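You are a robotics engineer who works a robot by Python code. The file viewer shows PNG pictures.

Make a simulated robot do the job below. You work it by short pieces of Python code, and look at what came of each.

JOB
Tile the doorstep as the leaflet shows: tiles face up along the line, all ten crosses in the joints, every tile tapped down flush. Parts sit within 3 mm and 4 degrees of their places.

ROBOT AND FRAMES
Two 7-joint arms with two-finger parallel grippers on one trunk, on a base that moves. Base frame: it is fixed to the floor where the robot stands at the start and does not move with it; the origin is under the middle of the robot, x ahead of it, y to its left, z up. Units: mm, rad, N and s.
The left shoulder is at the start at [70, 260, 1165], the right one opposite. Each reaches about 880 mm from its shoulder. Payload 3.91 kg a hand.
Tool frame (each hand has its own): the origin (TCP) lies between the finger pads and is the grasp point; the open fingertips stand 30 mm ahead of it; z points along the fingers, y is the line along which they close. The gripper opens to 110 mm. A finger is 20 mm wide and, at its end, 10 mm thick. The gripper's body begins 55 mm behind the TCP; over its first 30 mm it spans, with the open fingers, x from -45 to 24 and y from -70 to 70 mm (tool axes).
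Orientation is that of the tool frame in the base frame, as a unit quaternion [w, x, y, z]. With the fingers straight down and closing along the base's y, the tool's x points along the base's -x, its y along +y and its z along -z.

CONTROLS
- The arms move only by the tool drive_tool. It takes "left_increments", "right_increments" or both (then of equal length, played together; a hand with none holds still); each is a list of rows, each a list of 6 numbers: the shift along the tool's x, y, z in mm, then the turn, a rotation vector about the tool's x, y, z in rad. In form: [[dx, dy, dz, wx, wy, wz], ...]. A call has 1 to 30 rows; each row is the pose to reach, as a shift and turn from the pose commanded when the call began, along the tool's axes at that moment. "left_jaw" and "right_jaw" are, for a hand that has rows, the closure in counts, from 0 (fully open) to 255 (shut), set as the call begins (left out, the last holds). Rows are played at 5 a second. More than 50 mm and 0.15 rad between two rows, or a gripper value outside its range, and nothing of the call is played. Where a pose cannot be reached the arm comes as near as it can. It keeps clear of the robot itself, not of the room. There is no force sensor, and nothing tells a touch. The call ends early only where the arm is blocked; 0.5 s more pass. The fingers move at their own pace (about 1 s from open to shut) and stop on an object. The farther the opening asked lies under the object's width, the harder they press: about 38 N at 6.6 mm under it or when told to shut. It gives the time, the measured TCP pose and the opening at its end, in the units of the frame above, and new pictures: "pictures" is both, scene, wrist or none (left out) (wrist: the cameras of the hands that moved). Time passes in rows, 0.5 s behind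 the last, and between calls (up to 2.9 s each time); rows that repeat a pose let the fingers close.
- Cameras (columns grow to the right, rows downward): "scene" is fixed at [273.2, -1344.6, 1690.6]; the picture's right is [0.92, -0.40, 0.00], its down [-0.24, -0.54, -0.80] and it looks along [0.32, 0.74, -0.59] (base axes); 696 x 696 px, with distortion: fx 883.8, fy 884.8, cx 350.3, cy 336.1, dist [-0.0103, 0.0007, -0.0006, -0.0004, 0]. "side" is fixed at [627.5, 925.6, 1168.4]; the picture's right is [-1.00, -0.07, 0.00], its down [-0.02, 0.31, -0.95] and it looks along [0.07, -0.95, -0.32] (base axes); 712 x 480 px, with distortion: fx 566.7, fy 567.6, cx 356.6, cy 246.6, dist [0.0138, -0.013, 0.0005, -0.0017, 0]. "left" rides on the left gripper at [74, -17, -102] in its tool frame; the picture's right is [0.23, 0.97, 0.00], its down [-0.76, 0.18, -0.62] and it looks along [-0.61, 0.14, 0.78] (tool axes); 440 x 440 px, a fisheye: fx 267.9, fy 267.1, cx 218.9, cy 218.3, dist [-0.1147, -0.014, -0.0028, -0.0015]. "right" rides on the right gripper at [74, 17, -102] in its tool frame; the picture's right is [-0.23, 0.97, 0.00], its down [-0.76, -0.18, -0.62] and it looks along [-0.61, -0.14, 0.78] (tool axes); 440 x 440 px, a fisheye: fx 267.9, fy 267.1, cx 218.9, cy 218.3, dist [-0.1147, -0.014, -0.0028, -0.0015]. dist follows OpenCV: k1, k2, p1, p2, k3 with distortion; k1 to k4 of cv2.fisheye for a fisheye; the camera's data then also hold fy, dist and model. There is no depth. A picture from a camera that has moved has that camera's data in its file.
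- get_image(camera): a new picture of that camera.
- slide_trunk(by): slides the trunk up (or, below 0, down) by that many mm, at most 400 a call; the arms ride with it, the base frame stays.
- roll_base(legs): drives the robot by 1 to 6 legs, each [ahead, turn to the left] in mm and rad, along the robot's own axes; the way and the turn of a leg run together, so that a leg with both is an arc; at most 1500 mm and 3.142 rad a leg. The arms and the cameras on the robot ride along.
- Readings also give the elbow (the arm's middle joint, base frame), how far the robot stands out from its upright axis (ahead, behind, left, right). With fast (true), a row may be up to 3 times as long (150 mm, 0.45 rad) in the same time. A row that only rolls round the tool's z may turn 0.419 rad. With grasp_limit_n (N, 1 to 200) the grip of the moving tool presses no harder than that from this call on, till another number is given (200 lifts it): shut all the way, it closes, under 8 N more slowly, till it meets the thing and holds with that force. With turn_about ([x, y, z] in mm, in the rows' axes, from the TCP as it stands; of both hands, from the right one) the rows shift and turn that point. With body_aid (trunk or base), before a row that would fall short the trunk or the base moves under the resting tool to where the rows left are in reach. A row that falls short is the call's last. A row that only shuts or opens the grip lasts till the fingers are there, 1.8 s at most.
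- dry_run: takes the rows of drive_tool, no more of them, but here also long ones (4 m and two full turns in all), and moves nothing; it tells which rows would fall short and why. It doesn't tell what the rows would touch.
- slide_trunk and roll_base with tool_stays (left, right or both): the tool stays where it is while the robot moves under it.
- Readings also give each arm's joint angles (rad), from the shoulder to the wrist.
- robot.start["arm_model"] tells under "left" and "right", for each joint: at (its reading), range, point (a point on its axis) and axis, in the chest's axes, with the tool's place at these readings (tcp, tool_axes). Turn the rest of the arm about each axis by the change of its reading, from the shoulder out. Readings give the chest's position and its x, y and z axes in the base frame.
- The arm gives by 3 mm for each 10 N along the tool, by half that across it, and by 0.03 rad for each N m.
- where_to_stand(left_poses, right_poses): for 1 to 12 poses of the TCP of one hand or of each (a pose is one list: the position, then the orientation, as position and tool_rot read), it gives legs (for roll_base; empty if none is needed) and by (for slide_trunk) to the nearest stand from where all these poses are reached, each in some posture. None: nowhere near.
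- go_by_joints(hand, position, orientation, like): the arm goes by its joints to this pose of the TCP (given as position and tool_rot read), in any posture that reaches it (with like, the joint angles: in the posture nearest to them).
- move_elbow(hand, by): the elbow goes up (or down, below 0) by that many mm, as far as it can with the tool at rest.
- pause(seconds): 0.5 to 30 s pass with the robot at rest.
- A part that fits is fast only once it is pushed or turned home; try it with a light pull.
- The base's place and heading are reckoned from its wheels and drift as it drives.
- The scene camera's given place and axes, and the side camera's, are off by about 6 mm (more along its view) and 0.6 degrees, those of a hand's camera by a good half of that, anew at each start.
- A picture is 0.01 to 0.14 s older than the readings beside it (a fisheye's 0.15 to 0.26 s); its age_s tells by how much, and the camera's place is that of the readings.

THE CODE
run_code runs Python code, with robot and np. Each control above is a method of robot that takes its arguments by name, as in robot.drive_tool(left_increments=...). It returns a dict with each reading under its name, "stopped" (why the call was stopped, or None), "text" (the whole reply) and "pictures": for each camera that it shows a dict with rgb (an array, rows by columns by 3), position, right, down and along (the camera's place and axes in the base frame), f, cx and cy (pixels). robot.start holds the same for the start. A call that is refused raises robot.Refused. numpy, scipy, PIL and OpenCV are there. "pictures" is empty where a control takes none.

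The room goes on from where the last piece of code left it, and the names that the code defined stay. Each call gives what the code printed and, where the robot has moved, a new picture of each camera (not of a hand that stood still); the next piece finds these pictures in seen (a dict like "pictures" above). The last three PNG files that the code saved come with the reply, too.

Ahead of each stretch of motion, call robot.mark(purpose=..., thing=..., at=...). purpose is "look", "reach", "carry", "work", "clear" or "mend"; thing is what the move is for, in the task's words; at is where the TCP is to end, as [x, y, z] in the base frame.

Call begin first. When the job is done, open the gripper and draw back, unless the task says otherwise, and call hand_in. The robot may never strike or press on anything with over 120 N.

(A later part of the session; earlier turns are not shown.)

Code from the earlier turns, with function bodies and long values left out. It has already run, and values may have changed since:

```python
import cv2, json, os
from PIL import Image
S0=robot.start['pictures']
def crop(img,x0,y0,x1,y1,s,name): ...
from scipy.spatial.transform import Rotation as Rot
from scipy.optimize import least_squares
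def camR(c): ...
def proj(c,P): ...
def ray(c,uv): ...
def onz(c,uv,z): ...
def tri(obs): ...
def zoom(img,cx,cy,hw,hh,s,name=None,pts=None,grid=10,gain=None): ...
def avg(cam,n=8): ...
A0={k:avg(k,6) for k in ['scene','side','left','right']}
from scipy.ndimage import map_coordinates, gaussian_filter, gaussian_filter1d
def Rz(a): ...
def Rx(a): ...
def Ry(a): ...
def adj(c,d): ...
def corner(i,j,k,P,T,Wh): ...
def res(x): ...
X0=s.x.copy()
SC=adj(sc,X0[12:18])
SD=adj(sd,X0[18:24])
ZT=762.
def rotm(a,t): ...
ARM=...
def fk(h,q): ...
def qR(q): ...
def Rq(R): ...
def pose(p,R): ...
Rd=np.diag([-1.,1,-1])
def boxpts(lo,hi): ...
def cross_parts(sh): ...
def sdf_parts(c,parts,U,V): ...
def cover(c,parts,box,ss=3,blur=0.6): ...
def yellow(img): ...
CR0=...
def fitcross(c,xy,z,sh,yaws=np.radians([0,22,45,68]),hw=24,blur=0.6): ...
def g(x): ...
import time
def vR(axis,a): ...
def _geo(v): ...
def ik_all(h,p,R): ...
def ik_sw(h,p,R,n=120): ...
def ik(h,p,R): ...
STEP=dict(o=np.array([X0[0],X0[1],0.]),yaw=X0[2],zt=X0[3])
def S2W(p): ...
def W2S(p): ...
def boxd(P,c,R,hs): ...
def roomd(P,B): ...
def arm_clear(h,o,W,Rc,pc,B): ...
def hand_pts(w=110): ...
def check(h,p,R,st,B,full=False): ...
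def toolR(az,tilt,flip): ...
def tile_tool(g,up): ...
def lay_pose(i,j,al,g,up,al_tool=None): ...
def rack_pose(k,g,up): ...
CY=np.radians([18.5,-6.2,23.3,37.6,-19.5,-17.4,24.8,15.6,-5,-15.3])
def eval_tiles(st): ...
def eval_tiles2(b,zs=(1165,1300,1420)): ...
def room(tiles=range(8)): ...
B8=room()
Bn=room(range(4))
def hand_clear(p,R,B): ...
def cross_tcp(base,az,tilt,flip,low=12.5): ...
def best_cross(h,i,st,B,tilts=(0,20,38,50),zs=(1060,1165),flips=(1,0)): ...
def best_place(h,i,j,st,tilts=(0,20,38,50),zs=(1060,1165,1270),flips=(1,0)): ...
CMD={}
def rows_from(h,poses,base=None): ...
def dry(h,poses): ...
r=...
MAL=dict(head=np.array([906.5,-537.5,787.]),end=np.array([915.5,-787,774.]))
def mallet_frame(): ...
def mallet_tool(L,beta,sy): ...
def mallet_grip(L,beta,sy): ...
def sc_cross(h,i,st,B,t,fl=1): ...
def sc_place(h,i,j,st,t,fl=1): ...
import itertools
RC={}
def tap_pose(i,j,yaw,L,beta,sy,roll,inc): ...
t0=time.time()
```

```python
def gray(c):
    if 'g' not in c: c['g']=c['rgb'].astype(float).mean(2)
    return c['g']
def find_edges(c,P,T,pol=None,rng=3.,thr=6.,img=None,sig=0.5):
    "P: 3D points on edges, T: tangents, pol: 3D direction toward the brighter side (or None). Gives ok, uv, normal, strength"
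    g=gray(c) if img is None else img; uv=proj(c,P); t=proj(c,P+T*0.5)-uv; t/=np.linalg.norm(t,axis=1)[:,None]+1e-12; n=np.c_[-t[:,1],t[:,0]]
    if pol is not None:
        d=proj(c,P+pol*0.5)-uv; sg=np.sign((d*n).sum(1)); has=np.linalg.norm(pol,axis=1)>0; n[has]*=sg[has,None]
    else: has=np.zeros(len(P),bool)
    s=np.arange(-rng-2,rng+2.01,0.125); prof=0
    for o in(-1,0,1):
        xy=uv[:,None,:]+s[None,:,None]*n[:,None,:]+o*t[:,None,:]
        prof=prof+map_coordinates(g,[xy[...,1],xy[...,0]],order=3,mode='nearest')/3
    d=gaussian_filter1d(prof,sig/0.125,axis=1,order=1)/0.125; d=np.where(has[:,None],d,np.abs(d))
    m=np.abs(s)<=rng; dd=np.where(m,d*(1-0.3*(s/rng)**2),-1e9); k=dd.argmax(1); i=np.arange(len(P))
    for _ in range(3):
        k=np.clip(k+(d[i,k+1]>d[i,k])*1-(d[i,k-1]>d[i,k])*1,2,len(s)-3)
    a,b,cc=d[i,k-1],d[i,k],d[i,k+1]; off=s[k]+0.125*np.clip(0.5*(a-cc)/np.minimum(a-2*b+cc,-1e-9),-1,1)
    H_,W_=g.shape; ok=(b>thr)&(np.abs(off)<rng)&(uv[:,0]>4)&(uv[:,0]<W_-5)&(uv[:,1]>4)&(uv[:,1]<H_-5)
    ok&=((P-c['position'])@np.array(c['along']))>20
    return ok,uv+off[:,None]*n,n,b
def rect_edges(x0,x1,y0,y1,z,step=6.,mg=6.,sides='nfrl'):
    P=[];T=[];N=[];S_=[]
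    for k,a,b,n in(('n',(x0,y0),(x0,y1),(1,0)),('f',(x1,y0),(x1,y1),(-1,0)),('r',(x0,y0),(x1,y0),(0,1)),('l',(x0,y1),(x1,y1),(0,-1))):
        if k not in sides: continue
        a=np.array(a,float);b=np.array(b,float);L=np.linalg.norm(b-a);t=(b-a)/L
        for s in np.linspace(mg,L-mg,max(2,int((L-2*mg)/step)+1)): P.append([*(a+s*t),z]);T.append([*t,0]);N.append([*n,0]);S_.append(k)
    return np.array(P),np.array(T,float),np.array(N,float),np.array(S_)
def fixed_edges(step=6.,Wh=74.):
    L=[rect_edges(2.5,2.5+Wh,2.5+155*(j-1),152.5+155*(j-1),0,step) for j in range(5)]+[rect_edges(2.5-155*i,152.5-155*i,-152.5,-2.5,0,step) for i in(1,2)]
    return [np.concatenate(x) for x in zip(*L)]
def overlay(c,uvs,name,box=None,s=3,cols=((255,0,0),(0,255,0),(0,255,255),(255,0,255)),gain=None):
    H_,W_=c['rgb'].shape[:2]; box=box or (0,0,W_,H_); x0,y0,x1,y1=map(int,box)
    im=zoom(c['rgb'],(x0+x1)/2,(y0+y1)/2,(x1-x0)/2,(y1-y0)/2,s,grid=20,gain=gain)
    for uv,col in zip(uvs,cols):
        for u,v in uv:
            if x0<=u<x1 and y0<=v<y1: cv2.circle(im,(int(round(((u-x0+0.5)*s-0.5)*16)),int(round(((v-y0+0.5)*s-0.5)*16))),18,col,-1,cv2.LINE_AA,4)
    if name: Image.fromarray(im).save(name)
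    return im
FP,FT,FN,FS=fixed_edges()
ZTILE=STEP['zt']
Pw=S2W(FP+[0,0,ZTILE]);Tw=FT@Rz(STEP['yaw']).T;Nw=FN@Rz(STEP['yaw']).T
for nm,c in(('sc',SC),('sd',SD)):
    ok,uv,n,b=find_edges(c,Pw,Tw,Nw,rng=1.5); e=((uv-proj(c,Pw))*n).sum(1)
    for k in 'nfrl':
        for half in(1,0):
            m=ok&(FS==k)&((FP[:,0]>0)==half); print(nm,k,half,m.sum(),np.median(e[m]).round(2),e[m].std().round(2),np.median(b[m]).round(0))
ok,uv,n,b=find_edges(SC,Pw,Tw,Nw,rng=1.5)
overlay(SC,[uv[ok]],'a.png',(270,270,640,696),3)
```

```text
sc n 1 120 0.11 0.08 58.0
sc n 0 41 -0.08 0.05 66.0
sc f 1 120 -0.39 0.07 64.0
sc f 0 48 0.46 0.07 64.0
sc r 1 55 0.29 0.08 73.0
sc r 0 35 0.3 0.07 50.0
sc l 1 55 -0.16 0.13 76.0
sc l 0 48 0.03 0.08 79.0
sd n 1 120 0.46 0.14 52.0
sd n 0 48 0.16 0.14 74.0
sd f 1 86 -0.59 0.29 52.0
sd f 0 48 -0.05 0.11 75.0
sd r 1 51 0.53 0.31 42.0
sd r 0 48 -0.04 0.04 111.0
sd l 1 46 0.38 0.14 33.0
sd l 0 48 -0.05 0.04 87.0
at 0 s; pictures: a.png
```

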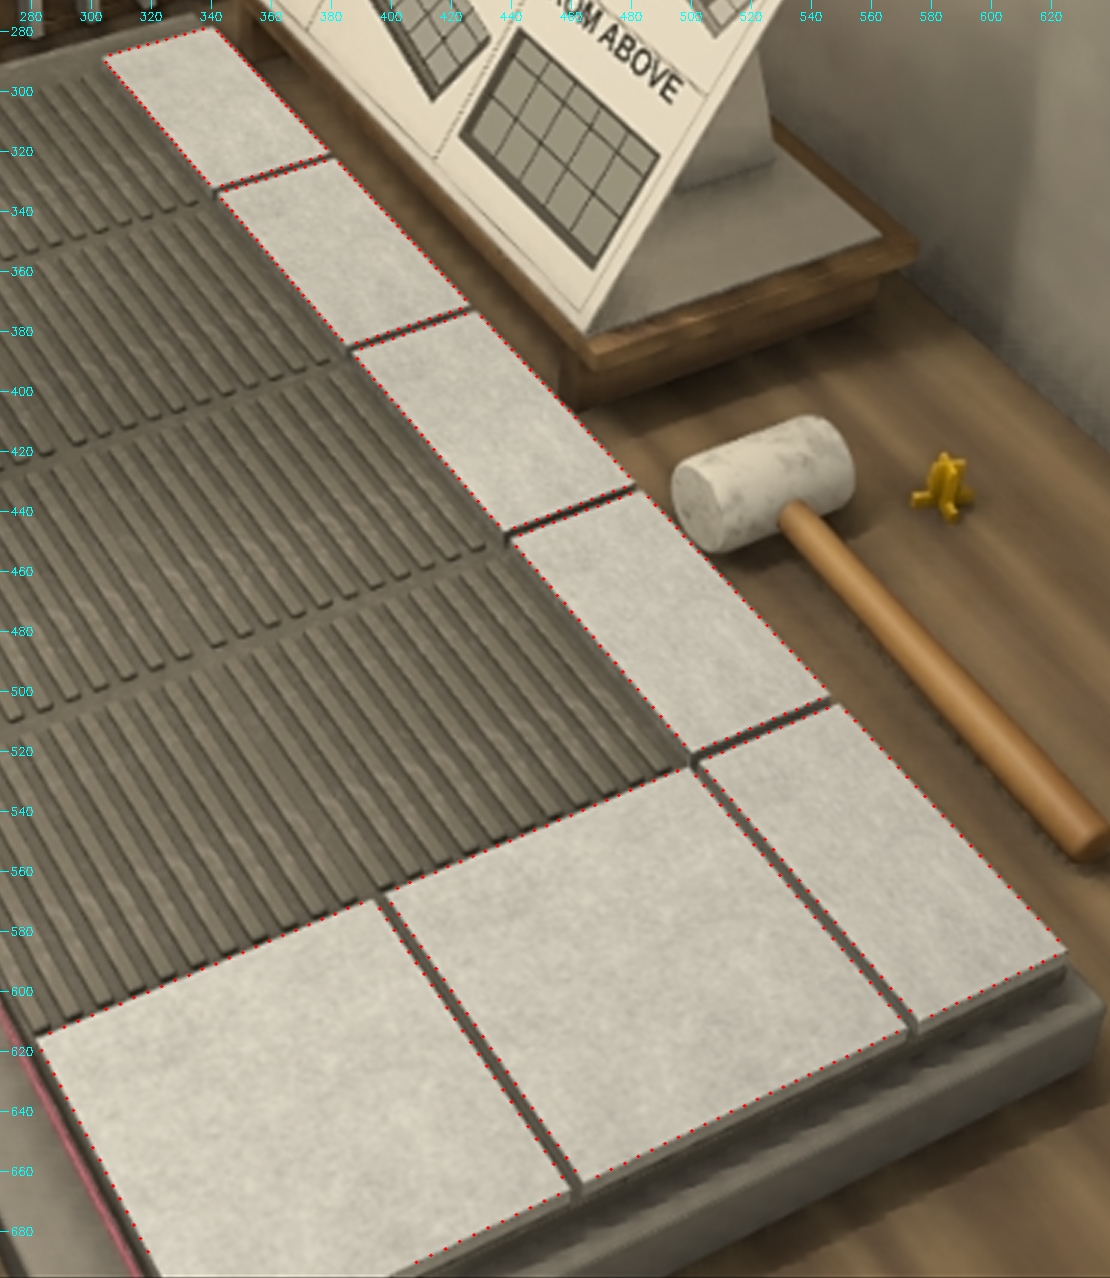

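```python
class Par:
    def __init__(s): s.v={};s.pri={}
    def add(s,k,v,sig=None,mean=None):
        s.v[k]=np.atleast_1d(np.array(v,float))
        if sig is not None: s.pri[k]=(s.v[k].copy() if mean is None else np.array(mean,float)+0*s.v[k],np.array(sig,float)+0*s.v[k])
    def solve(s,fun,keys=None,loss='soft_l1',nfev=30):
        keys=keys or list(s.v); n=np.cumsum([0]+[len(s.v[k]) for k in keys])
        def un(x):
            d=dict(s.v); d.update({k:x[n[i]:n[i+1]] for i,k in enumerate(keys)}); return d
        def f(x):
            d=un(x); r=fun(d); r=np.concatenate([np.ravel(a) for a in r])
            if loss: r=np.sign(r)*np.sqrt(2*2.25*(np.sqrt(1+r*r/2.25)-1))
            return np.concatenate([r]+[(d[k]-s.pri[k][0])/s.pri[k][1] for k in keys if k in s.pri])
        x0=np.concatenate([s.v[k] for k in keys])
        def jac(x):
            r0=f(x); J=np.empty((len(r0),len(x)))
            for i in range(len(x)):
                y=x.copy(); y[i]+=1e-5; J[:,i]=(f(y)-r0)/1e-5
            return J
        r=least_squares(f,x0,jac=jac,x_scale='jac',max_nfev=nfev,ftol=1e-6); s.v=un(r.x)
        C=np.linalg.pinv(r.jac.T@r.jac); sd_=np.sqrt(np.abs(np.diag(C))); s.sd={k:sd_[n[i]:n[i+1]] for i,k in enumerate(keys)}; s.rms=np.sqrt(np.mean(r.fun**2)); return r
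# edges in unit form so that sizes are parameters
def fixed_pts(d,sel=slice(None)):
    Pp,T_,Wh=d['dim'][:3]; P=FP[sel].copy(); N=FN[sel]; S_=FS[sel]
    j=np.floor(P[:,1]/155); fy=(P[:,1]-155*j-2.5)/150; P[:,1]=Pp*j+(Pp-T_)/2+fy*T_
    i=np.floor(P[:,0]/155); half=P[:,0]>0; fx=(P[:,0]-155*i-2.5)/np.where(half,74,150); P[:,0]=Pp*i+(Pp-T_)/2+fx*np.where(half,Wh,T_)
    return P@Rz(d['step'][2]).T+[d['step'][0],d['step'][1],d['step'][3]]
RU=[];RTn=[];RK=[];RL=[]
for k in range(8):
    for sx in(-1,1):
        for t in np.linspace(-0.9,0.9,14): RU.append([sx,t,0]);RTn.append([0,1,0]);RK.append(k);RL.append('top%+d'%sx)
        for sy in(-1,1):
            for t in np.linspace(0.06,0.66,10): RU.append([sx,sy,-t]);RTn.append([0,0,1]);RK.append(k);RL.append('v%+d%+d'%(sx,sy))
    for sy in(-1,1):
        RU.append([0,sy,0]);RTn.append([1,0,0]);RK.append(k);RL.append('e%+d'%sy)
        RU.append([0,sy,-1]);RTn.append([1,0,0]);RK.append(k);RL.append('b%+d'%sy)
RU=np.array(RU,float);RTn=np.array(RTn,float);RK=np.array(RK);RL=np.array(RL)
def rack_pts(d,sel=slice(None)):
    T_=d['dim'][1]+d['dim'][4]; th=d['dim'][3]; U=RU[sel];K=RK[sel]; r=d['rack']
    P=U*[th/2,T_/2,T_]; P[:,0]+=K*r[4]+d['rdx'][K]+d['rlean'][K]*P[:,2]; P[:,1]+=d['rdy'][K]
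    return P@Rz(r[2]).T+[r[0],r[1],r[3]]
G=Par()
G.add('step',[X0[0],X0[1],X0[2],X0[3]]); G.add('dim',[155,149.6,74.3,8,0.3],[1,1,1,1,0.5]); G.add('rack',[X0[7],X0[8],X0[9],X0[10],40],[5,5,0.05,5,1])
G.add('rdx',np.zeros(8),0.3);G.add('rdy',np.zeros(8),0.5);G.add('rlean',np.zeros(8),0.004)
G.add('scene',X0[12:18],[4,4,6,.006,.006,.006],0);G.add('side',X0[18:24],[4,6,4,.006,.006,.006],0)
selF={'scene':np.ones(len(FP),bool),'side':((FP[:,0]<0)&(FP[:,1]<0))|((FP[:,0]>0)&(FP[:,1]<290)&np.isin(FS,['n','f']))}
selR={'scene':np.isin(RL,['top-1','top+1','v-1-1','v+1-1','e-1','e+1','b-1']),
      'side':np.isin(RL,['v-1+1','v+1+1','e+1','e-1','b+1'])|(np.isin(RL,['top-1','top+1'])&~np.isin(RK,[4,5,6,7]))}
EO={}
for it in range(2):
    for nm in('scene','side'):
        c=adj(A0[nm],G.v[nm]); Ry_=Rz(G.v['step'][2])
        ok,uv,n,b=find_edges(c,fixed_pts(G.v),FT@Ry_.T,FN@Ry_.T,rng=1.3,thr=20); ok&=selF[nm]
        ok2,uv2,n2,b2=find_edges(c,rack_pts(G.v),RTn@Ry_.T,None,rng=1.0,thr=9); ok2&=selR[nm]
        EO[nm]=(ok,uv[ok],n[ok],ok2,uv2[ok2],n2[ok2])
    def fun(d):
        r=[]
        for nm,(ok,uv,n,ok2,uv2,n2) in EO.items():
            c=adj(A0[nm],d[nm]); r+=[((proj(c,fixed_pts(d,ok))-uv)*n).sum(1)/0.2,((proj(c,rack_pts(d,ok2))-uv2)*n2).sum(1)/0.3]
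        return r
    G.solve(fun)
np.set_printoptions(precision=4)
for k in G.v: print(k,G.v[k],G.sd[k])
print(G.rms,[np.std(a).round(2) for a in fun(G.v)])
np.set_printoptions(precision=2)
overlay(A0['scene'],[EO['scene'][4]],'a.png',(150,155,360,320),5)
overlay(A0['side'],[EO['side'][4],EO['side'][1]],'b.png',(235,160,475,345),5)
```

```text
step [ 758.8668 -703.73      0.0679  820.5454] [2.8244 2.9272 0.0021 2.9395]
dim [155.2654 149.7051  74.5609   8.3012   0.0547] [0.3662 0.3541 0.1811 0.048  0.1461]
rack [549.1894  83.6327   0.0695 922.5657  40.0257] [2.5162 3.0336 0.0021 2.8537 0.106 ]
rdx [-0.0709  0.0107  0.0619  0.0306 -0.043   0.0047  0.0377 -0.0447] [0.2009 0.1668 0.1402 0.1267 0.1413 0.1555 0.1795 0.2083]
rdy [-0.1776 -0.1123 -0.0721 -0.0226 -0.0417  0.0467  0.2492  0.1404] [0.3462 0.3371 0.3251 0.3131 0.3052 0.2944 0.2928 0.2933]
rlean [ 0.0005  0.002   0.0012  0.0007  0.0004 -0.0003 -0.0008 -0.0003] [0.0017 0.0017 0.0016 0.0017 0.0019 0.0019 0.002  0.002 ]
scene [ 5.9127 -0.6147  0.5491  0.0035  0.0011  0.0075] [3.5174 3.5401 3.0191 0.0002 0.0004 0.0021]
side [-5.9289  0.442  -0.1781  0.0043 -0.0016  0.0028] [3.3081 4.2402 2.7812 0.0003 0.0005 0.0021]
0.5218876369713151 [np.float64(0.34), np.float64(0.46), np.float64(0.92), np.float64(0.59)]
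at 0 s; pictures: a.png, b.png
```

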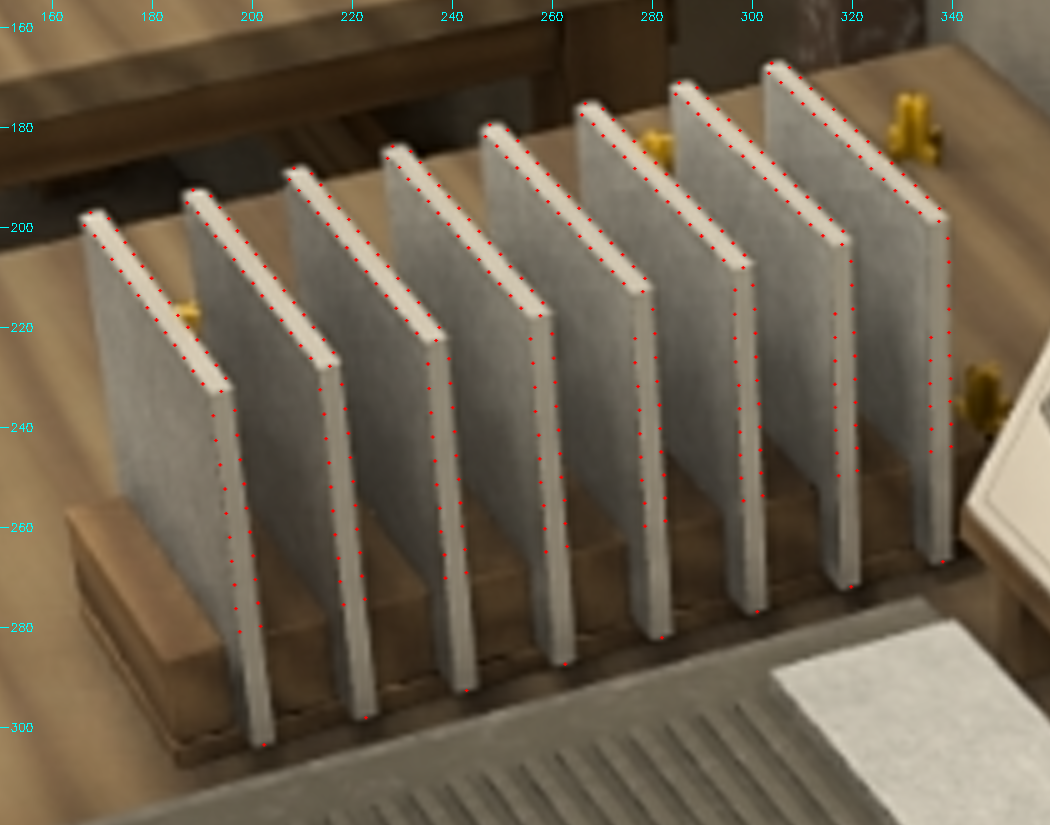

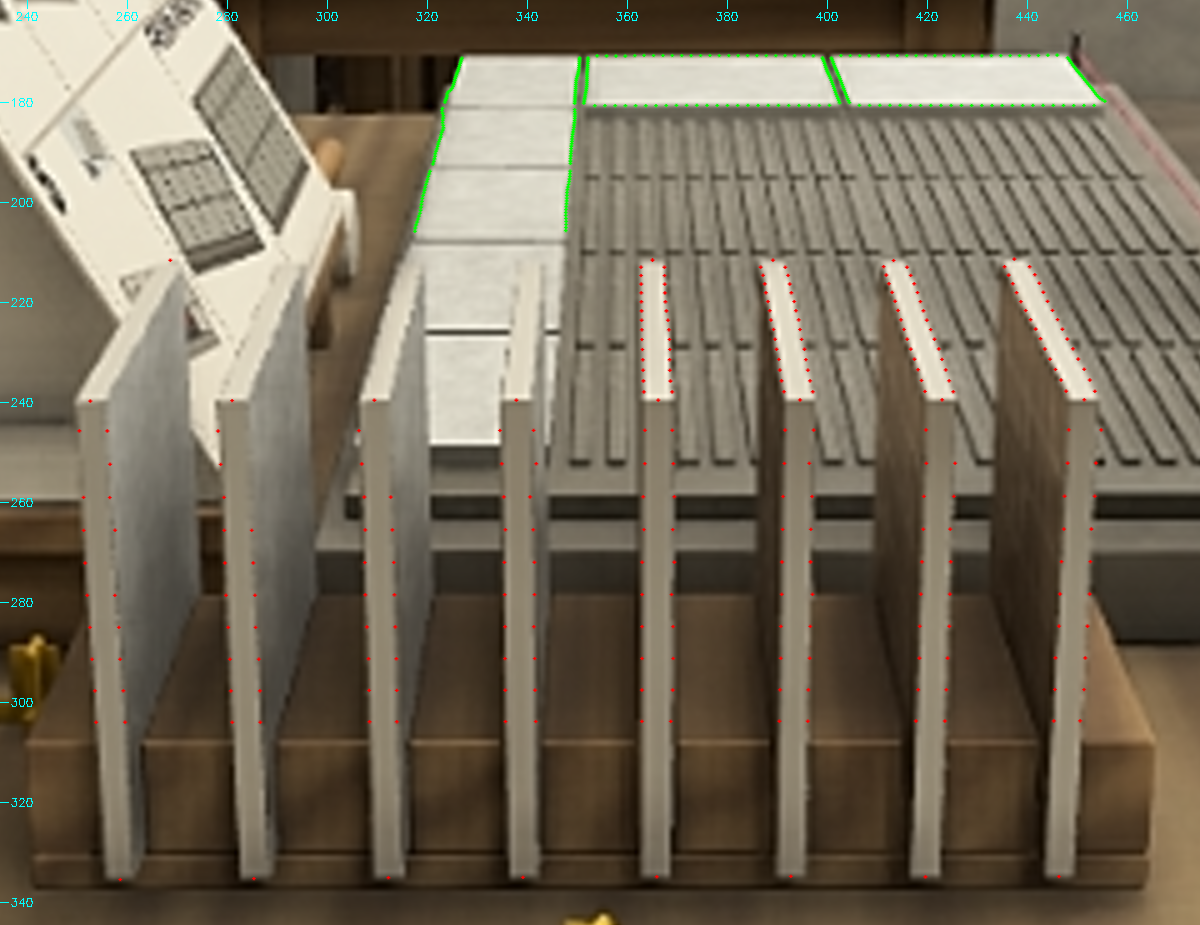

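```python
CAM0={'left':dict(p=np.array([74,-17,-102.]),R=np.array([[0.23,0.97,0],[-0.76,0.18,-0.62],[-0.61,0.14,0.78]])),'right':dict(p=np.array([74,17,-102.]),R=np.array([[-0.23,0.97,0],[-0.76,-0.18,-0.62],[-0.61,-0.14,0.78]]))}
st0=robot.start
for h in ARM:
    c=A0[h]; R=qR(st0[h+'_tool_rot']); print(h,R.T@(c['position']-st0[h+'_position']),(camR(c)@R).round(4).ravel().tolist(),c['position'],S0[h]['position'])
    p,Rr=CMD[h]; print('   ',Rr.T@(c['position']-p),(camR(c)@Rr).round(4).ravel().tolist())
def handcam(h,p,R,d=None):
    "camera of hand h for TCP pose p,R; d: mount correction in tool axes"
    c={k:A0[h][k] for k in('f','fy','cx','cy','dist','model')}; cp=CAM0[h]['p']; cR=CAM0[h]['R']
    if d is not None: cp=cp+d[:3]; cR=cR@Rot.from_rotvec(d[3:6]).as_matrix().T
    c['position']=p+R@cp; c['right'],c['down'],c['along']=cR@R.T; return c
def seg(a,b,n): return np.linspace(np.array(a,float),np.array(b,float),n)
def finger_wire(w):
    L=[]
    for s in(-1,1):
        for x in(-10,10):
            L+=[seg([x,s*w/2,-42],[x,s*w/2,30],25),seg([x,s*(w/2+10),3],[x,s*(w/2+10),30],10),seg([x,s*w/2,30],[x,s*(w/2+10),30],5)]
        L+=[seg([-10,s*w/2,30],[10,s*w/2,30],8),seg([-10,s*(w/2+10),30],[10,s*(w/2+10),30],8)]
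    return np.vstack(L)
for h in ARM: u_,s_,vt=np.linalg.svd(CAM0[h]['R']); CAM0[h]['R']=u_@vt
FW=finger_wire(110); ims=[]
for h in ARM:
    c=handcam(h,np.zeros(3),np.eye(3)); c['rgb']=A0[h]['rgb']; ims.append(overlay(c,[proj(c,FW)],None,(40,130,400,300),3.6))
Image.fromarray(np.vstack(ims)).save('a.png')
SC=adj(A0['scene'],G.v['scene']);SD=adj(A0['side'],G.v['side'])
Wp=np.vstack([FW@CMD[h][1].T+CMD[h][0] for h in ARM])
overlay(SD,[proj(SD,Wp)],'b.png',(470,70,580,195),9)
overlay(SC,[proj(SC,Wp)],'c.png',(55,170,115,250),11)
```

```text
left [  73.5   -17.09 -102.63] [0.2245, 0.9745, 0.0016, -0.7633, 0.1769, -0.6213, -0.6057, 0.1383, 0.7836] [ 449.   339.3 1192.3] [ 449.   339.3 1192.3]
    [  73.29  -16.51 -102.31] [0.2247, 0.9744, -0.0004, -0.7634, 0.1758, -0.6216, -0.6056, 0.14, 0.7833]
right [  75.     17.2  -100.82] [-0.2274, 0.9738, 0.0038, -0.7634, -0.1758, -0.6216, -0.6046, -0.1442, 0.7833] [ 292.8 -103.3 1182.2] [ 292.8 -103.3 1182.2]
    [  74.29   17.08 -100.69] [-0.2277, 0.9737, 0.002, -0.7621, -0.1769, -0.6229, -0.6062, -0.1433, 0.7823]
at 0 s; pictures: a.png, b.png, c.png
```

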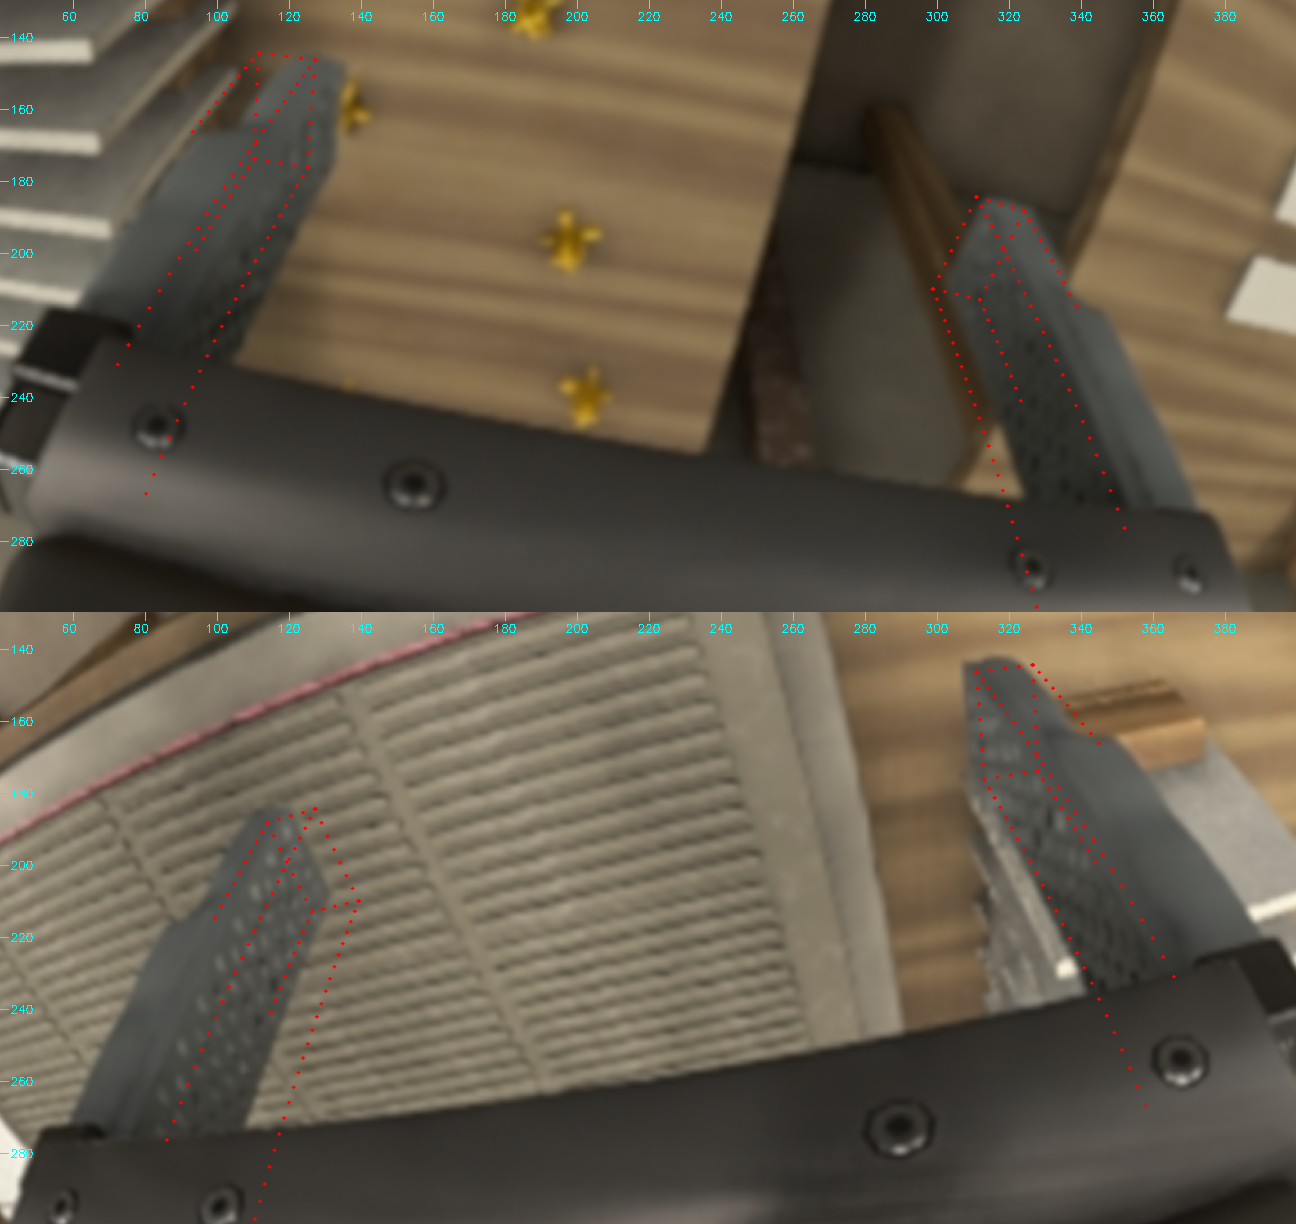

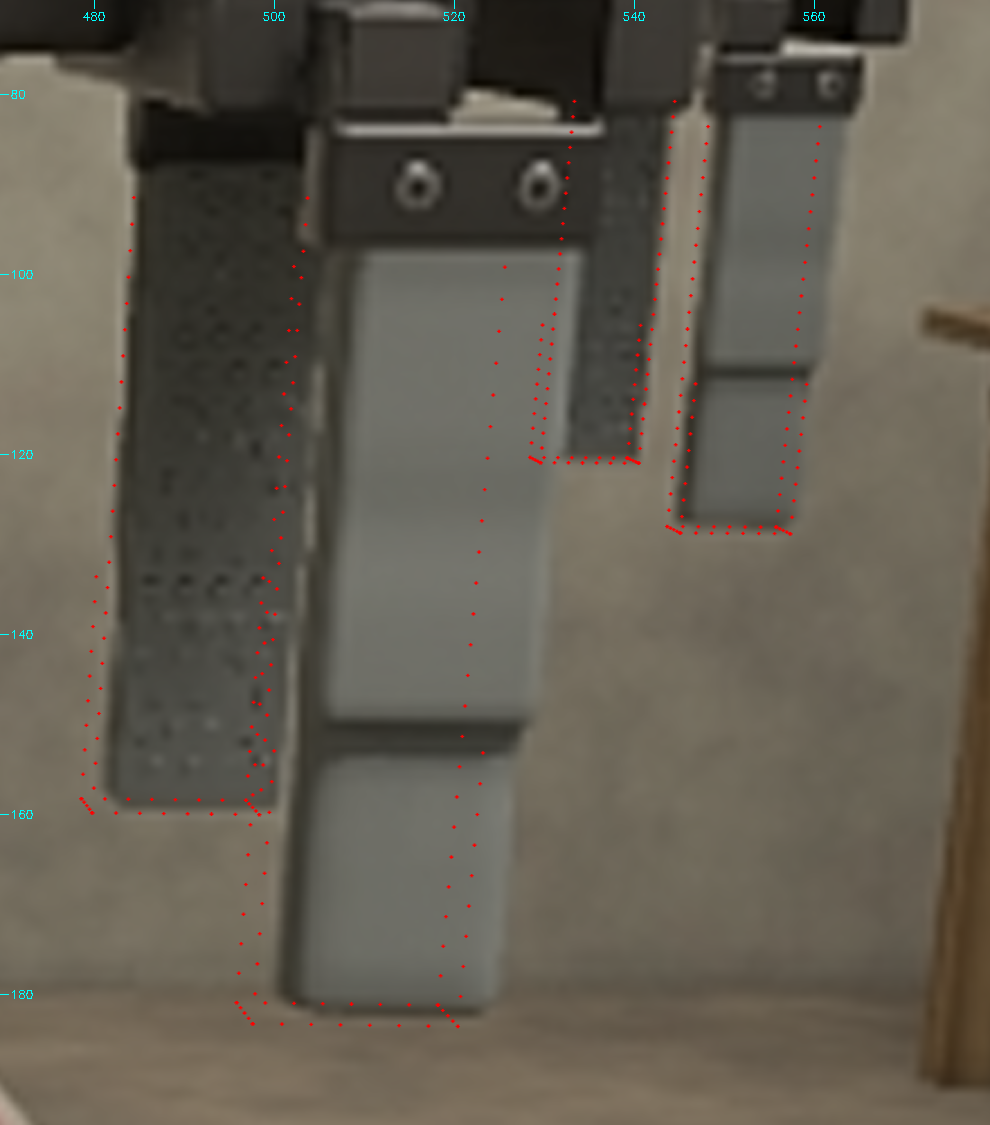

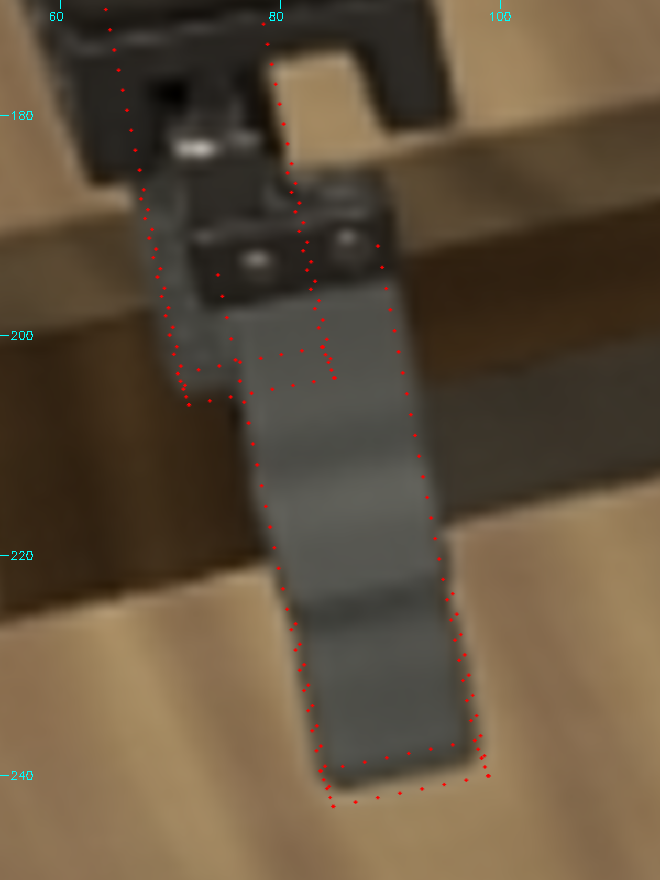

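```python
# nominal mounts from the given camera data (mirror-averaged)
Mn=np.array([[0.2261,0.9741,0.0],[-0.7630,0.1767,-0.6219],[-0.6056,0.1410,0.7831]]); u_,s_,vt=np.linalg.svd(Mn); Mn=u_@vt
CAM0['left']['R']=Mn; CAM0['right']['R']=Mn*np.array([[-1,1,1],[1,-1,1],[1,-1,1]])
print(np.linalg.det(CAM0['right']['R']))
def finger_edges(w,sides=(-1,1),zmin=-8):
    P=[];T=[];Lb=[]
    for s in sides:
        for a,b,n,l in(([-10,s*w/2,zmin],[-10,s*w/2,26],12,0),([-7,s*w/2,30],[7,s*w/2,30],6,1),([10,s*(w/2+1.5),30],[10,s*(w/2+6),30],3,2),([10,s*(w/2+10),8],[10,s*(w/2+10),24],5,3)):
            p=seg(a,b,n); t=p[-1]-p[0]; P+=list(p); T+=[t/np.linalg.norm(t)]*n; Lb+=[l]*n
    return np.array(P),np.array(T),np.array(Lb)
def chroma(c):
    im=c['rgb'].astype(float); return im[...,0]-0.6*im[...,2]
G.add('mleft',[0,-3,0,0,0,0],[3,3,3,.005,.005,.005],0); G.add('mright',[0,3,0,0,0,0],[3,3,3,.005,.005,.005],0); G.add('round',[0.3,0.5,1.0],1.)
FE={}
fP,fT,fL=finger_edges(110)
def fin_pts(d,P,Lb):
    P=P.copy(); r=d['round']; P[:,2]-=np.where(Lb==2,r[1],0); P[:,1]-=np.sign(P[:,1])*np.where(Lb==3,r[2],0); P[:,0]+=np.where(Lb==0,r[0],0); return P
for it,rg in enumerate((5,3,2)):
    for h in ARM:
        c=handcam(h,np.zeros(3),np.eye(3),G.v['m'+h]); c['rgb']=A0[h]['rgb']
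        ok,uv,n,b=find_edges(c,fin_pts(G.v,fP,fL),fT,None,rng=rg,thr=4,img=chroma(c),sig=0.8); FE[h]=(fP[ok],fL[ok],uv[ok],n[ok])
    funF=lambda d:[((proj(handcam(h,np.zeros(3),np.eye(3),d['m'+h]),fin_pts(d,P,Lb))-uv)*n).sum(1)/0.6 for h,(P,Lb,uv,n) in FE.items()]
    G.solve(funF,['mleft','mright','round'])
np.set_printoptions(precision=4); print({k:(G.v[k],G.sd[k]) for k in G.sd},G.rms); np.set_printoptions(precision=2)
ims=[]
for h in ARM:
    c=handcam(h,np.zeros(3),np.eye(3),G.v['m'+h]); c['rgb']=A0[h]['rgb']; ims.append(overlay(c,[proj(c,FW),FE[h][2]],None,(40,130,400,300),3.6))
Image.fromarray(np.vstack(ims)).save('a.png')
ims=[]
for h in ARM:
    c=handcam(h,*CMD[h],G.v['m'+h]); c['rgb']=A0[h]['rgb']; ims.append(overlay(c,[proj(c,rack_pts(G.v)[np.isin(RL,['top-1','top+1'])]),proj(c,fixed_pts(G.v)),proj(c,np.c_[CR0,np.full(10,790)])],None,(0,70,440,290),3))
Image.fromarray(np.vstack(ims)).save('b.png')
```

```text
0.9999998355631969
{'mleft': (array([ 0.668 , -3.4169, -4.6422,  0.0011,  0.0006,  0.002 ]), array([0.66  , 0.7118, 0.6862, 0.0036, 0.0047, 0.0038])), 'mright': (array([-3.5852,  2.1185,  1.8989, -0.0049, -0.0005, -0.0019]), array([0.6309, 0.6256, 0.4415, 0.0033, 0.0044, 0.0027])), 'round': (array([0.4225, 0.3329, 1.0832]), array([0.3526, 0.7406, 0.346 ]))} 0.6495210089068283
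at 0 s; pictures: a.png, b.png
```

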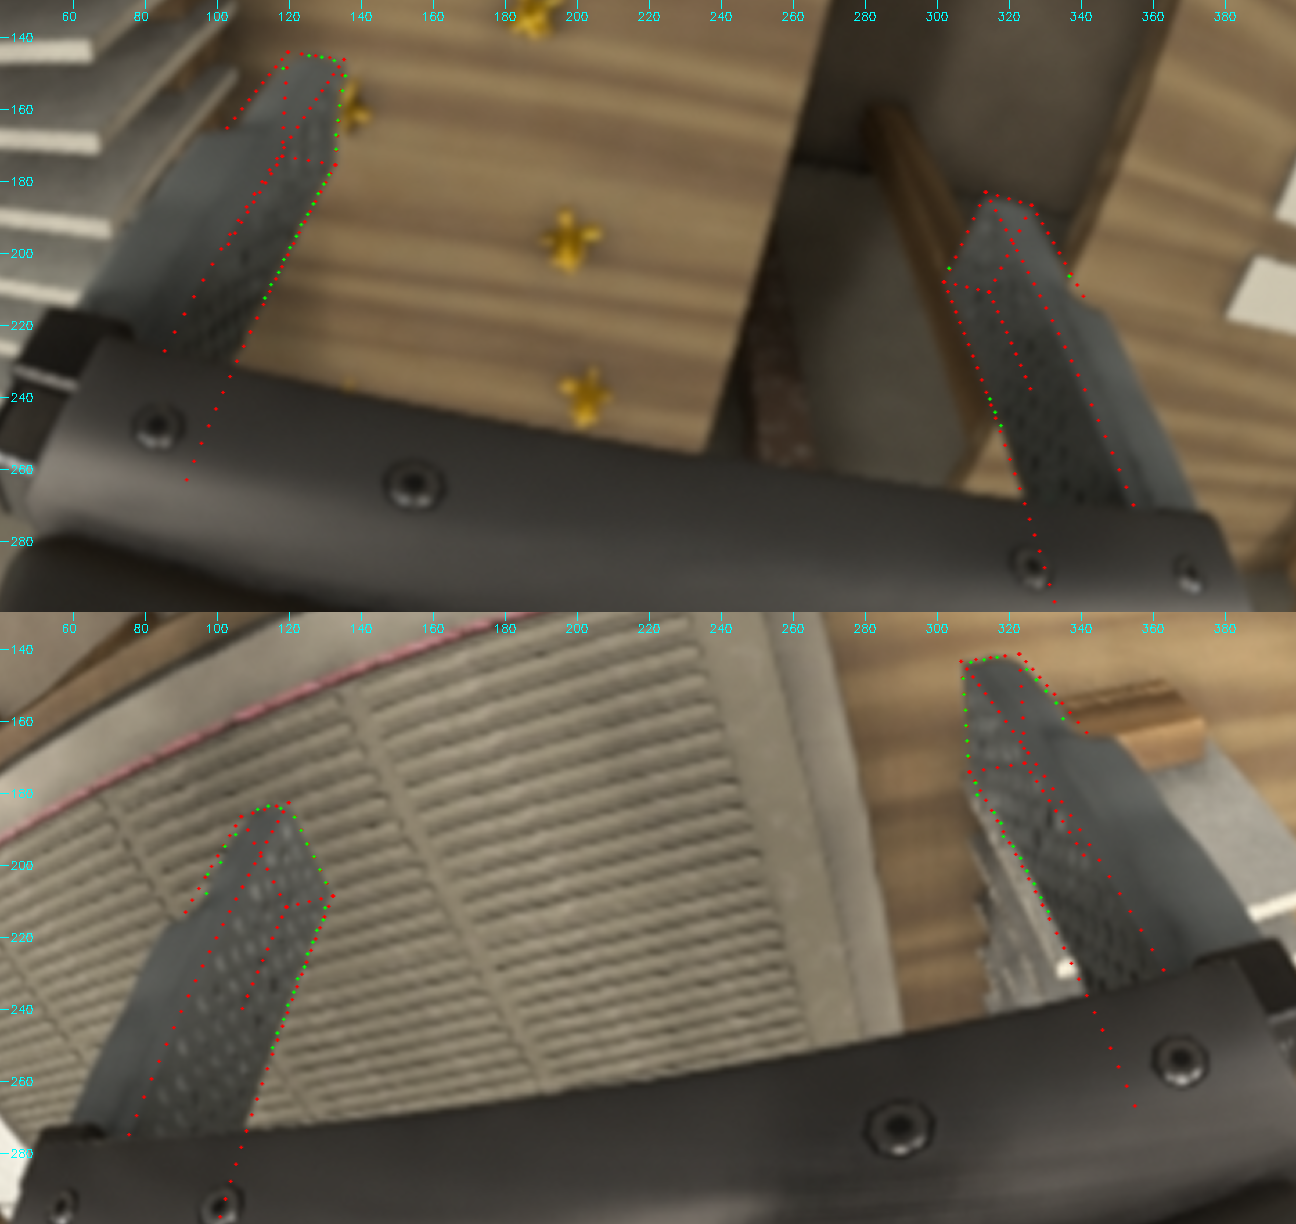

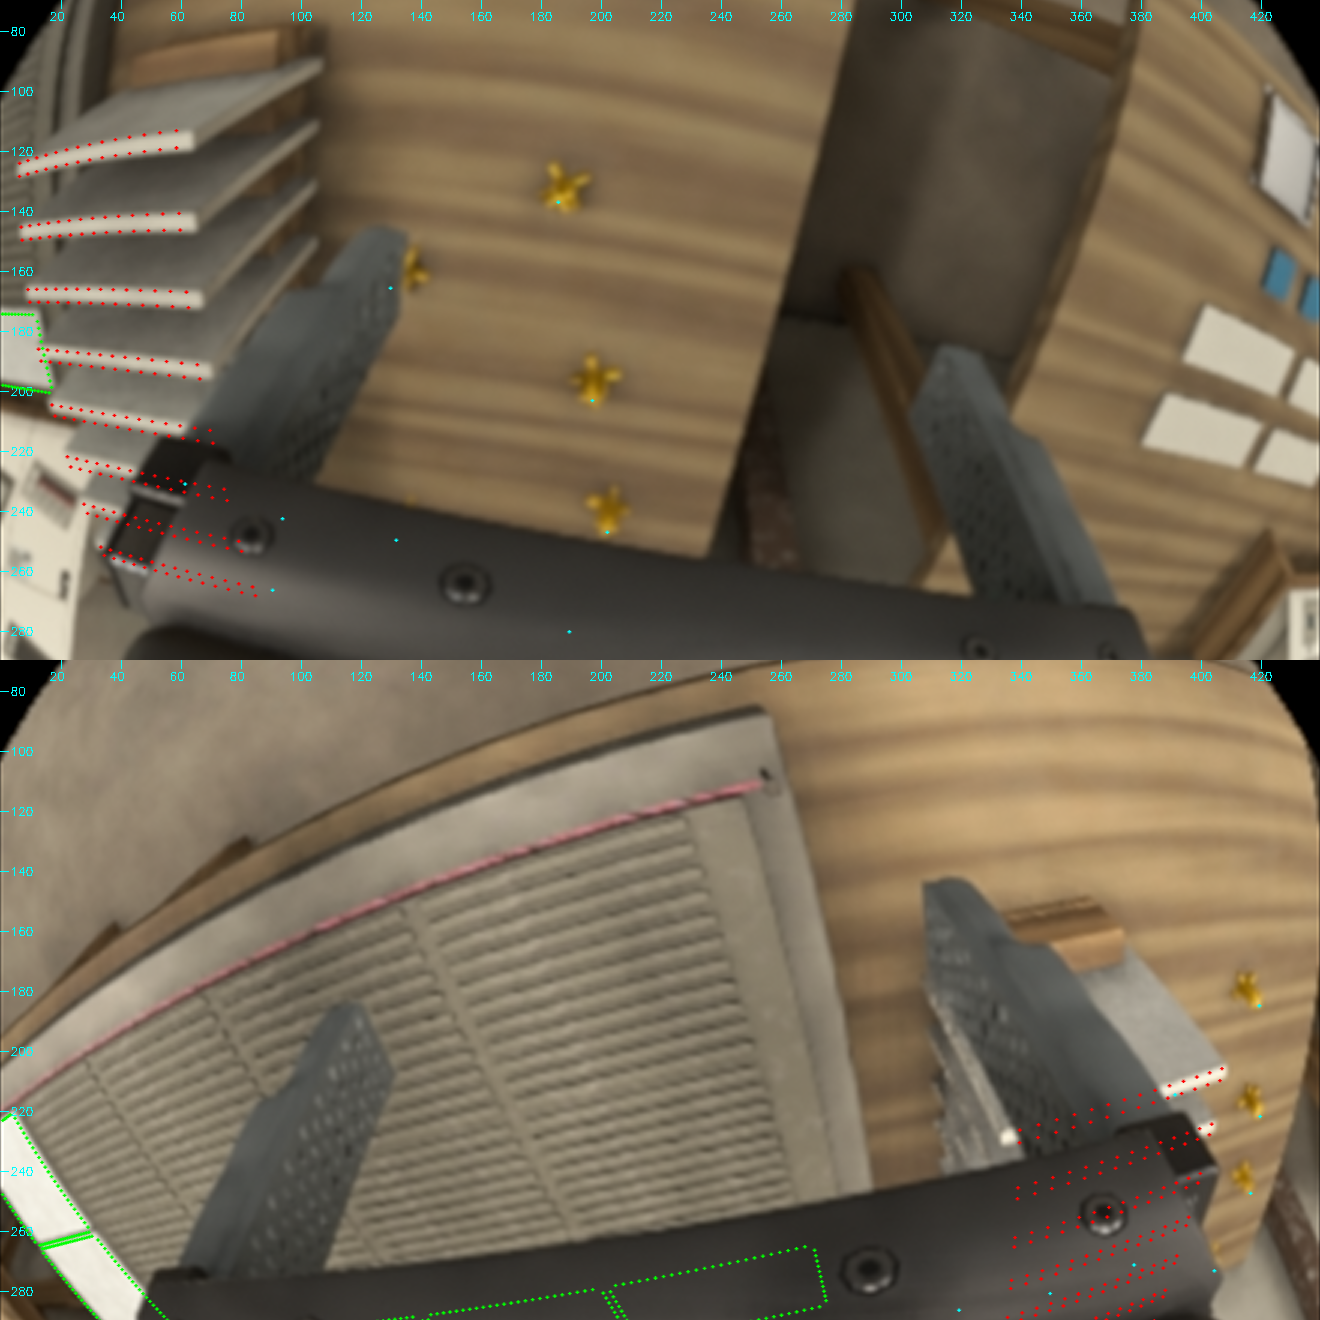

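```python
for P in ([-1500,0,900],[1150,-100,950],[1190,-100,950],[1230,-100,950]):
    print(P,robot.where_to_stand(left_poses=[pose(P,Rd)])['text'].replace('\n',' '))
STEP=dict(o=np.array([*G.v['step'][:2],0.]),yaw=G.v['step'][2],zt=G.v['step'][3]); RACK=dict(o=np.array([*G.v['rack'][:2],0.]),yaw=G.v['rack'][2],zt=G.v['rack'][3])
B8=room();B0=room([]);Bn=room(range(4));Bf=room(range(4,8))
stC=(310,-330,-0.1,1165)
for i in(0,1,5,7,2,3,4):
    for t in(15,28,38):
        s,az=sc_cross('left',i,stC,B8,t)
        if s>0: print('pick',i,t,az,check('left',*cross_tcp([*CR0[i],ZT],np.radians(az),np.radians(t),1),stC,B8,True))
for j in(1,2,3,4):
    for t in(15,28,38):
        for az in(-41,49,-131,139):
            r=check('left',*cross_tcp(S2W([0,155*j,811.5]),np.radians(az),np.radians(t),1),stC,B8,True)
            if r[0]>0.1: print('place',j,t,az,r[0].round(2),r[1])
for t in(15,28,38):
    s,az=sc_cross('right',9,stC,B8,t); print('pick9',t,az,check('right',*cross_tcp([*CR0[9],ZT],np.radians(az),np.radians(t),1),stC,B8,True))
    for az in(-41,49):
        r=check('right',*cross_tcp(S2W([0,0,811.5]),np.radians(az),np.radians(t),1),stC,B8,True); print('place0',t,az,r[0],r[1])
```

```text
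[-1500, 0, 900] legs: [[0.0, 0.278], [-1092.0, 0.0], [0.0, -0.278]] by: 0.0
[1150, -100, 950] legs: [[0.0, -0.785], [530.3, 0.0], [0.0, 0.524]] by: 0.0
[1190, -100, 950] legs: None by: None
[1230, -100, 950] legs: None by: None
pick 0 28 64 (np.float64(0.13177567414132074), array([ 1.06,  0.85, -0.54,  0.39, -0.8 , -0.85, -1.49]), np.float64(155.17532258101693), np.float64(65.91686427017646), np.float64(19.766351121198113))
pick 0 38 64 (np.float64(0.26248719856719843), array([ 0.95,  0.94, -0.77,  0.72, -0.8 , -0.84, -1.16]), np.float64(161.2705426665989), np.float64(52.25849789074651), np.float64(39.37307978507977))
pick 1 15 39 (np.float64(0.4732743932747197), array([ 1.5 ,  1.25, -1.96,  0.96, -0.95,  0.1 , -0.99]), np.float64(184.654262291036), np.float64(140.92971477136086), np.float64(70.99115899120795))
pick 1 28 39 (np.float64(0.66308), array([ 1.11,  1.41, -1.48,  1.26, -0.8 , -0.25, -0.98]), np.float64(192.84336346514175), np.float64(111.64000650571796), np.float64(107.53469810188732))
pick 1 38 39 (np.float64(0.5972357802979218), array([-0.03,  1.24,  0.  ,  1.38, -0.8 , -0.6 , -1.31]), np.float64(188.03641345205807), np.float64(89.58536704468827), np.float64(129.04022301719044))
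pick 5 15 118 (np.float64(0.4341289802926595), array([1.6 , 0.24, 2.12, 1.06, 0.88, 0.46, 2.29]), np.float64(112.51890916337277), np.float64(65.11934704389893), np.float64(80.86593780863257))
pick 5 28 118 (np.float64(0.45666214379687414), array([1.55, 0.14, 2.1 , 1.06, 0.73, 0.6 , 2.32]), np.float64(102.18604590322161), np.float64(68.49932156953112), np.float64(73.82191828454734))
pick 5 38 -62 (np.float64(0.30276009546988764), array([ 1.31,  1.12, -1.81,  0.75, -0.88,  0.88, -2.7 ]), np.float64(175.4735927695017), np.float64(122.74520924834127), np.float64(45.41401432048315))
pick 7 15 -29 (np.float64(0.4981645083650377), array([ 1.51,  0.83, -1.92,  0.99, -0.95,  0.23, -1.72]), np.float64(153.49673785783662), np.float64(83.23951427842007), np.float64(74.72467625475565))
pick 7 28 -29 (np.float64(0.31110530890855975), array([ 1.01,  0.95, -0.95,  1.1 , -1.09, -0.14, -2.05]), np.float64(161.95826911619275), np.float64(46.66579633628396), np.float64(95.4304156747196))
pick 7 38 -29 (np.float64(0.09698928061952937), array([ 0.73,  0.96, -0.57,  1.19, -1.02, -0.18, -2.18]), np.float64(162.5798329335893), np.float64(14.548392092929404), np.float64(105.1266484149769))
pick 2 15 -22 (np.float64(0.8000221526120895), array([-0.35,  1.7 , -0.33,  1.37, -0.66,  0.34, -1.9 ]), np.float64(196.46601319561796), np.float64(171.14412428310757), np.float64(121.33492044496893))
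pick 2 28 -22 (np.float64(0.8085056099090101), array([ 1.04,  1.68, -1.67,  1.39, -0.51,  0.39, -1.98]), np.float64(197.8254068930006), np.float64(161.44318605682304), np.float64(121.27584148635151))
pick 2 38 -22 (np.float64(0.7730207805190715), array([ 0.83,  1.7 , -1.7 ,  1.39, -0.07,  0.49, -1.84]), np.float64(197.660311290501), np.float64(142.01898054673563), np.float64(115.95311707786072))
pick 3 15 -7 (np.float64(0.6583478484355223), array([ 0.67,  1.91, -1.54,  1.85, -0.44,  0.06, -1.61]), np.float64(192.39255849752988), np.float64(127.294966586235), np.float64(222.89480025296376))
pick 3 28 -7 (np.float64(0.6378256198017724), array([ 0.17,  1.93, -1.54,  1.86,  0.29,  0.07, -1.56]), np.float64(191.47431356373284), np.float64(130.1322871854443), np.float64(223.94108591292851))
pick 3 38 -7 (np.float64(0.6958345555612511), array([-0.04,  1.86, -1.6 ,  1.82,  0.73,  0.05, -1.56]), np.float64(194.08071726510167), np.float64(136.53625137275228), np.float64(218.22118373846098))
pick 4 28 -64 (np.float64(0.686463285448506), array([-0.26,  1.86, -0.78,  1.74, -0.15,  0.49, -2.32]), np.float64(193.06719409258392), np.float64(107.09631276626286), np.float64(192.19818481023373))
pick 4 38 -64 (np.float64(0.733638883095312), array([-0.36,  1.83, -0.83,  1.64,  0.15,  0.67, -2.25]), np.float64(194.21483949834726), np.float64(129.6397574918661), np.float64(168.29708384003993))
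place 1 28 -41 0.12 [ 1.44 -0.28 -1.66  1.55 -1.31 -0.58 -0.43]
place 1 28 -131 0.18 [ 1.48 -0.22 -1.7   1.13 -1.09  0.33 -2.36]
place 1 38 -41 0.16 [ 1.42 -0.24 -1.72  1.67 -1.24 -0.79 -0.38]
place 1 38 -131 0.26 [ 1.48 -0.14 -1.79  1.17 -0.88  0.49 -2.32]
place 2 15 -41 0.37 [ 1.72 -0.03 -1.96  1.97 -1.09 -0.26 -0.23]
place 2 15 49 0.11 [ 1.77 -0.29 -2.01  1.68 -1.31  0.07  1.33]
place 2 15 -131 0.47 [ 1.7   0.07 -1.95  1.76 -0.95  0.18 -2.05]
place 2 15 139 0.18 [ 1.73 -0.22 -2.02  1.45 -1.24  0.44  2.6 ]
place 2 28 -41 0.38 [ 1.73 -0.03 -2.04  2.12 -1.02 -0.59 -0.12]
place 2 28 -131 0.48 [ 1.55  0.21 -1.81  1.71 -0.95  0.26 -2.22]
place 2 38 -41 0.31 [ 1.65 -0.01 -2.04  2.2  -1.09 -0.87 -0.06]
place 2 38 -131 0.29 [ 1.31  0.29 -1.48  1.63 -1.17  0.26 -2.42]
place 3 15 -41 0.18 [ 1.94  0.23 -2.36  2.34 -0.73 -0.42 -0.32]
place 3 15 49 0.33 [ 1.91 -0.02 -2.24  2.18 -1.09 -0.1   1.46]
place 3 15 -131 0.43 [ 1.68  0.48 -1.95  2.09 -1.02  0.08 -2.19]
place 3 15 139 0.33 [ 1.83  0.14 -2.15  1.94 -1.09  0.29  2.67]
place 3 28 49 0.17 [ 1.9  -0.23 -2.27  2.16 -1.24 -0.08  1.66]
place 3 28 -131 0.48 [ 1.59  0.61 -1.89  2.   -0.95  0.25 -2.36]
place 3 28 139 0.3 [ 1.81  0.01 -2.23  1.73 -1.17  0.56  2.54]
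place 3 38 -131 0.29 [ 1.32  0.68 -1.51  1.89 -1.17  0.34 -2.53]
place 3 38 139 0.23 [ 1.78 -0.11 -2.33  1.54 -1.24  0.78  2.39]
place 4 15 -131 0.32 [ 1.73  0.91 -2.02  2.19 -1.09  0.11 -2.52]
place 4 15 139 0.3 [ 1.86  0.54 -2.24  2.17 -1.17  0.14  2.47]
place 4 28 -131 0.33 [ 1.82  0.93 -2.24  2.06 -0.88  0.37 -2.67]
place 4 28 139 0.23 [ 1.83  0.4  -2.29  1.99 -1.24  0.36  2.4 ]
place 4 38 -131 0.22 [ 1.74  0.97 -2.18  1.94 -0.88  0.56 -2.78]
place 4 38 139 0.16 [ 1.83  0.25 -2.4   1.85 -1.24  0.55  2.32]
pick9 15 30 (np.float64(0.42543147061204006), array([ 1.56,  0.2 , -2.08,  0.93, -0.88,  0.23, -1.33]), np.float64(93.6105261793476), np.float64(107.04333775855744), np.float64(63.81472059180601))
place0 15 -41 0.29808000000000034 [ 1.84  0.69 -2.21  2.1  -1.17 -0.29  0.4 ]
place0 15 49 0.48441198923683393 [ 1.77  0.97 -2.08  2.01 -0.95 -0.05 -1.54]
pick9 28 30 (np.float64(0.634066284000512), array([ 1.48,  0.4 , -1.89,  1.2 , -0.73, -0.05, -1.37]), np.float64(113.35401929419314), np.float64(120.85069540149485), np.float64(95.1099426000768))
place0 28 -41 0.2250800000000004 [ 1.85  0.53 -2.33  2.22 -1.24 -0.54  0.69]
place0 28 49 0.4805848313315524 [ 1.34  1.17 -1.55  2.03 -0.95 -0.09 -1.74]
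pick9 38 30 (np.float64(0.6112564003483879), array([ 1.43,  0.51, -1.89,  1.34, -0.51, -0.16, -1.41]), np.float64(123.13945252574146), np.float64(91.6884600522582), np.float64(112.69985853149342))
place0 38 -41 0.07908000000000004 [ 1.81  0.35 -2.44  2.27 -1.39 -0.7   1.04]
place0 38 49 0.488000995709442 [ 0.77  1.21 -0.9   2.03 -0.95 -0.08 -1.92]
at 0 s; pictures: scene, side
```

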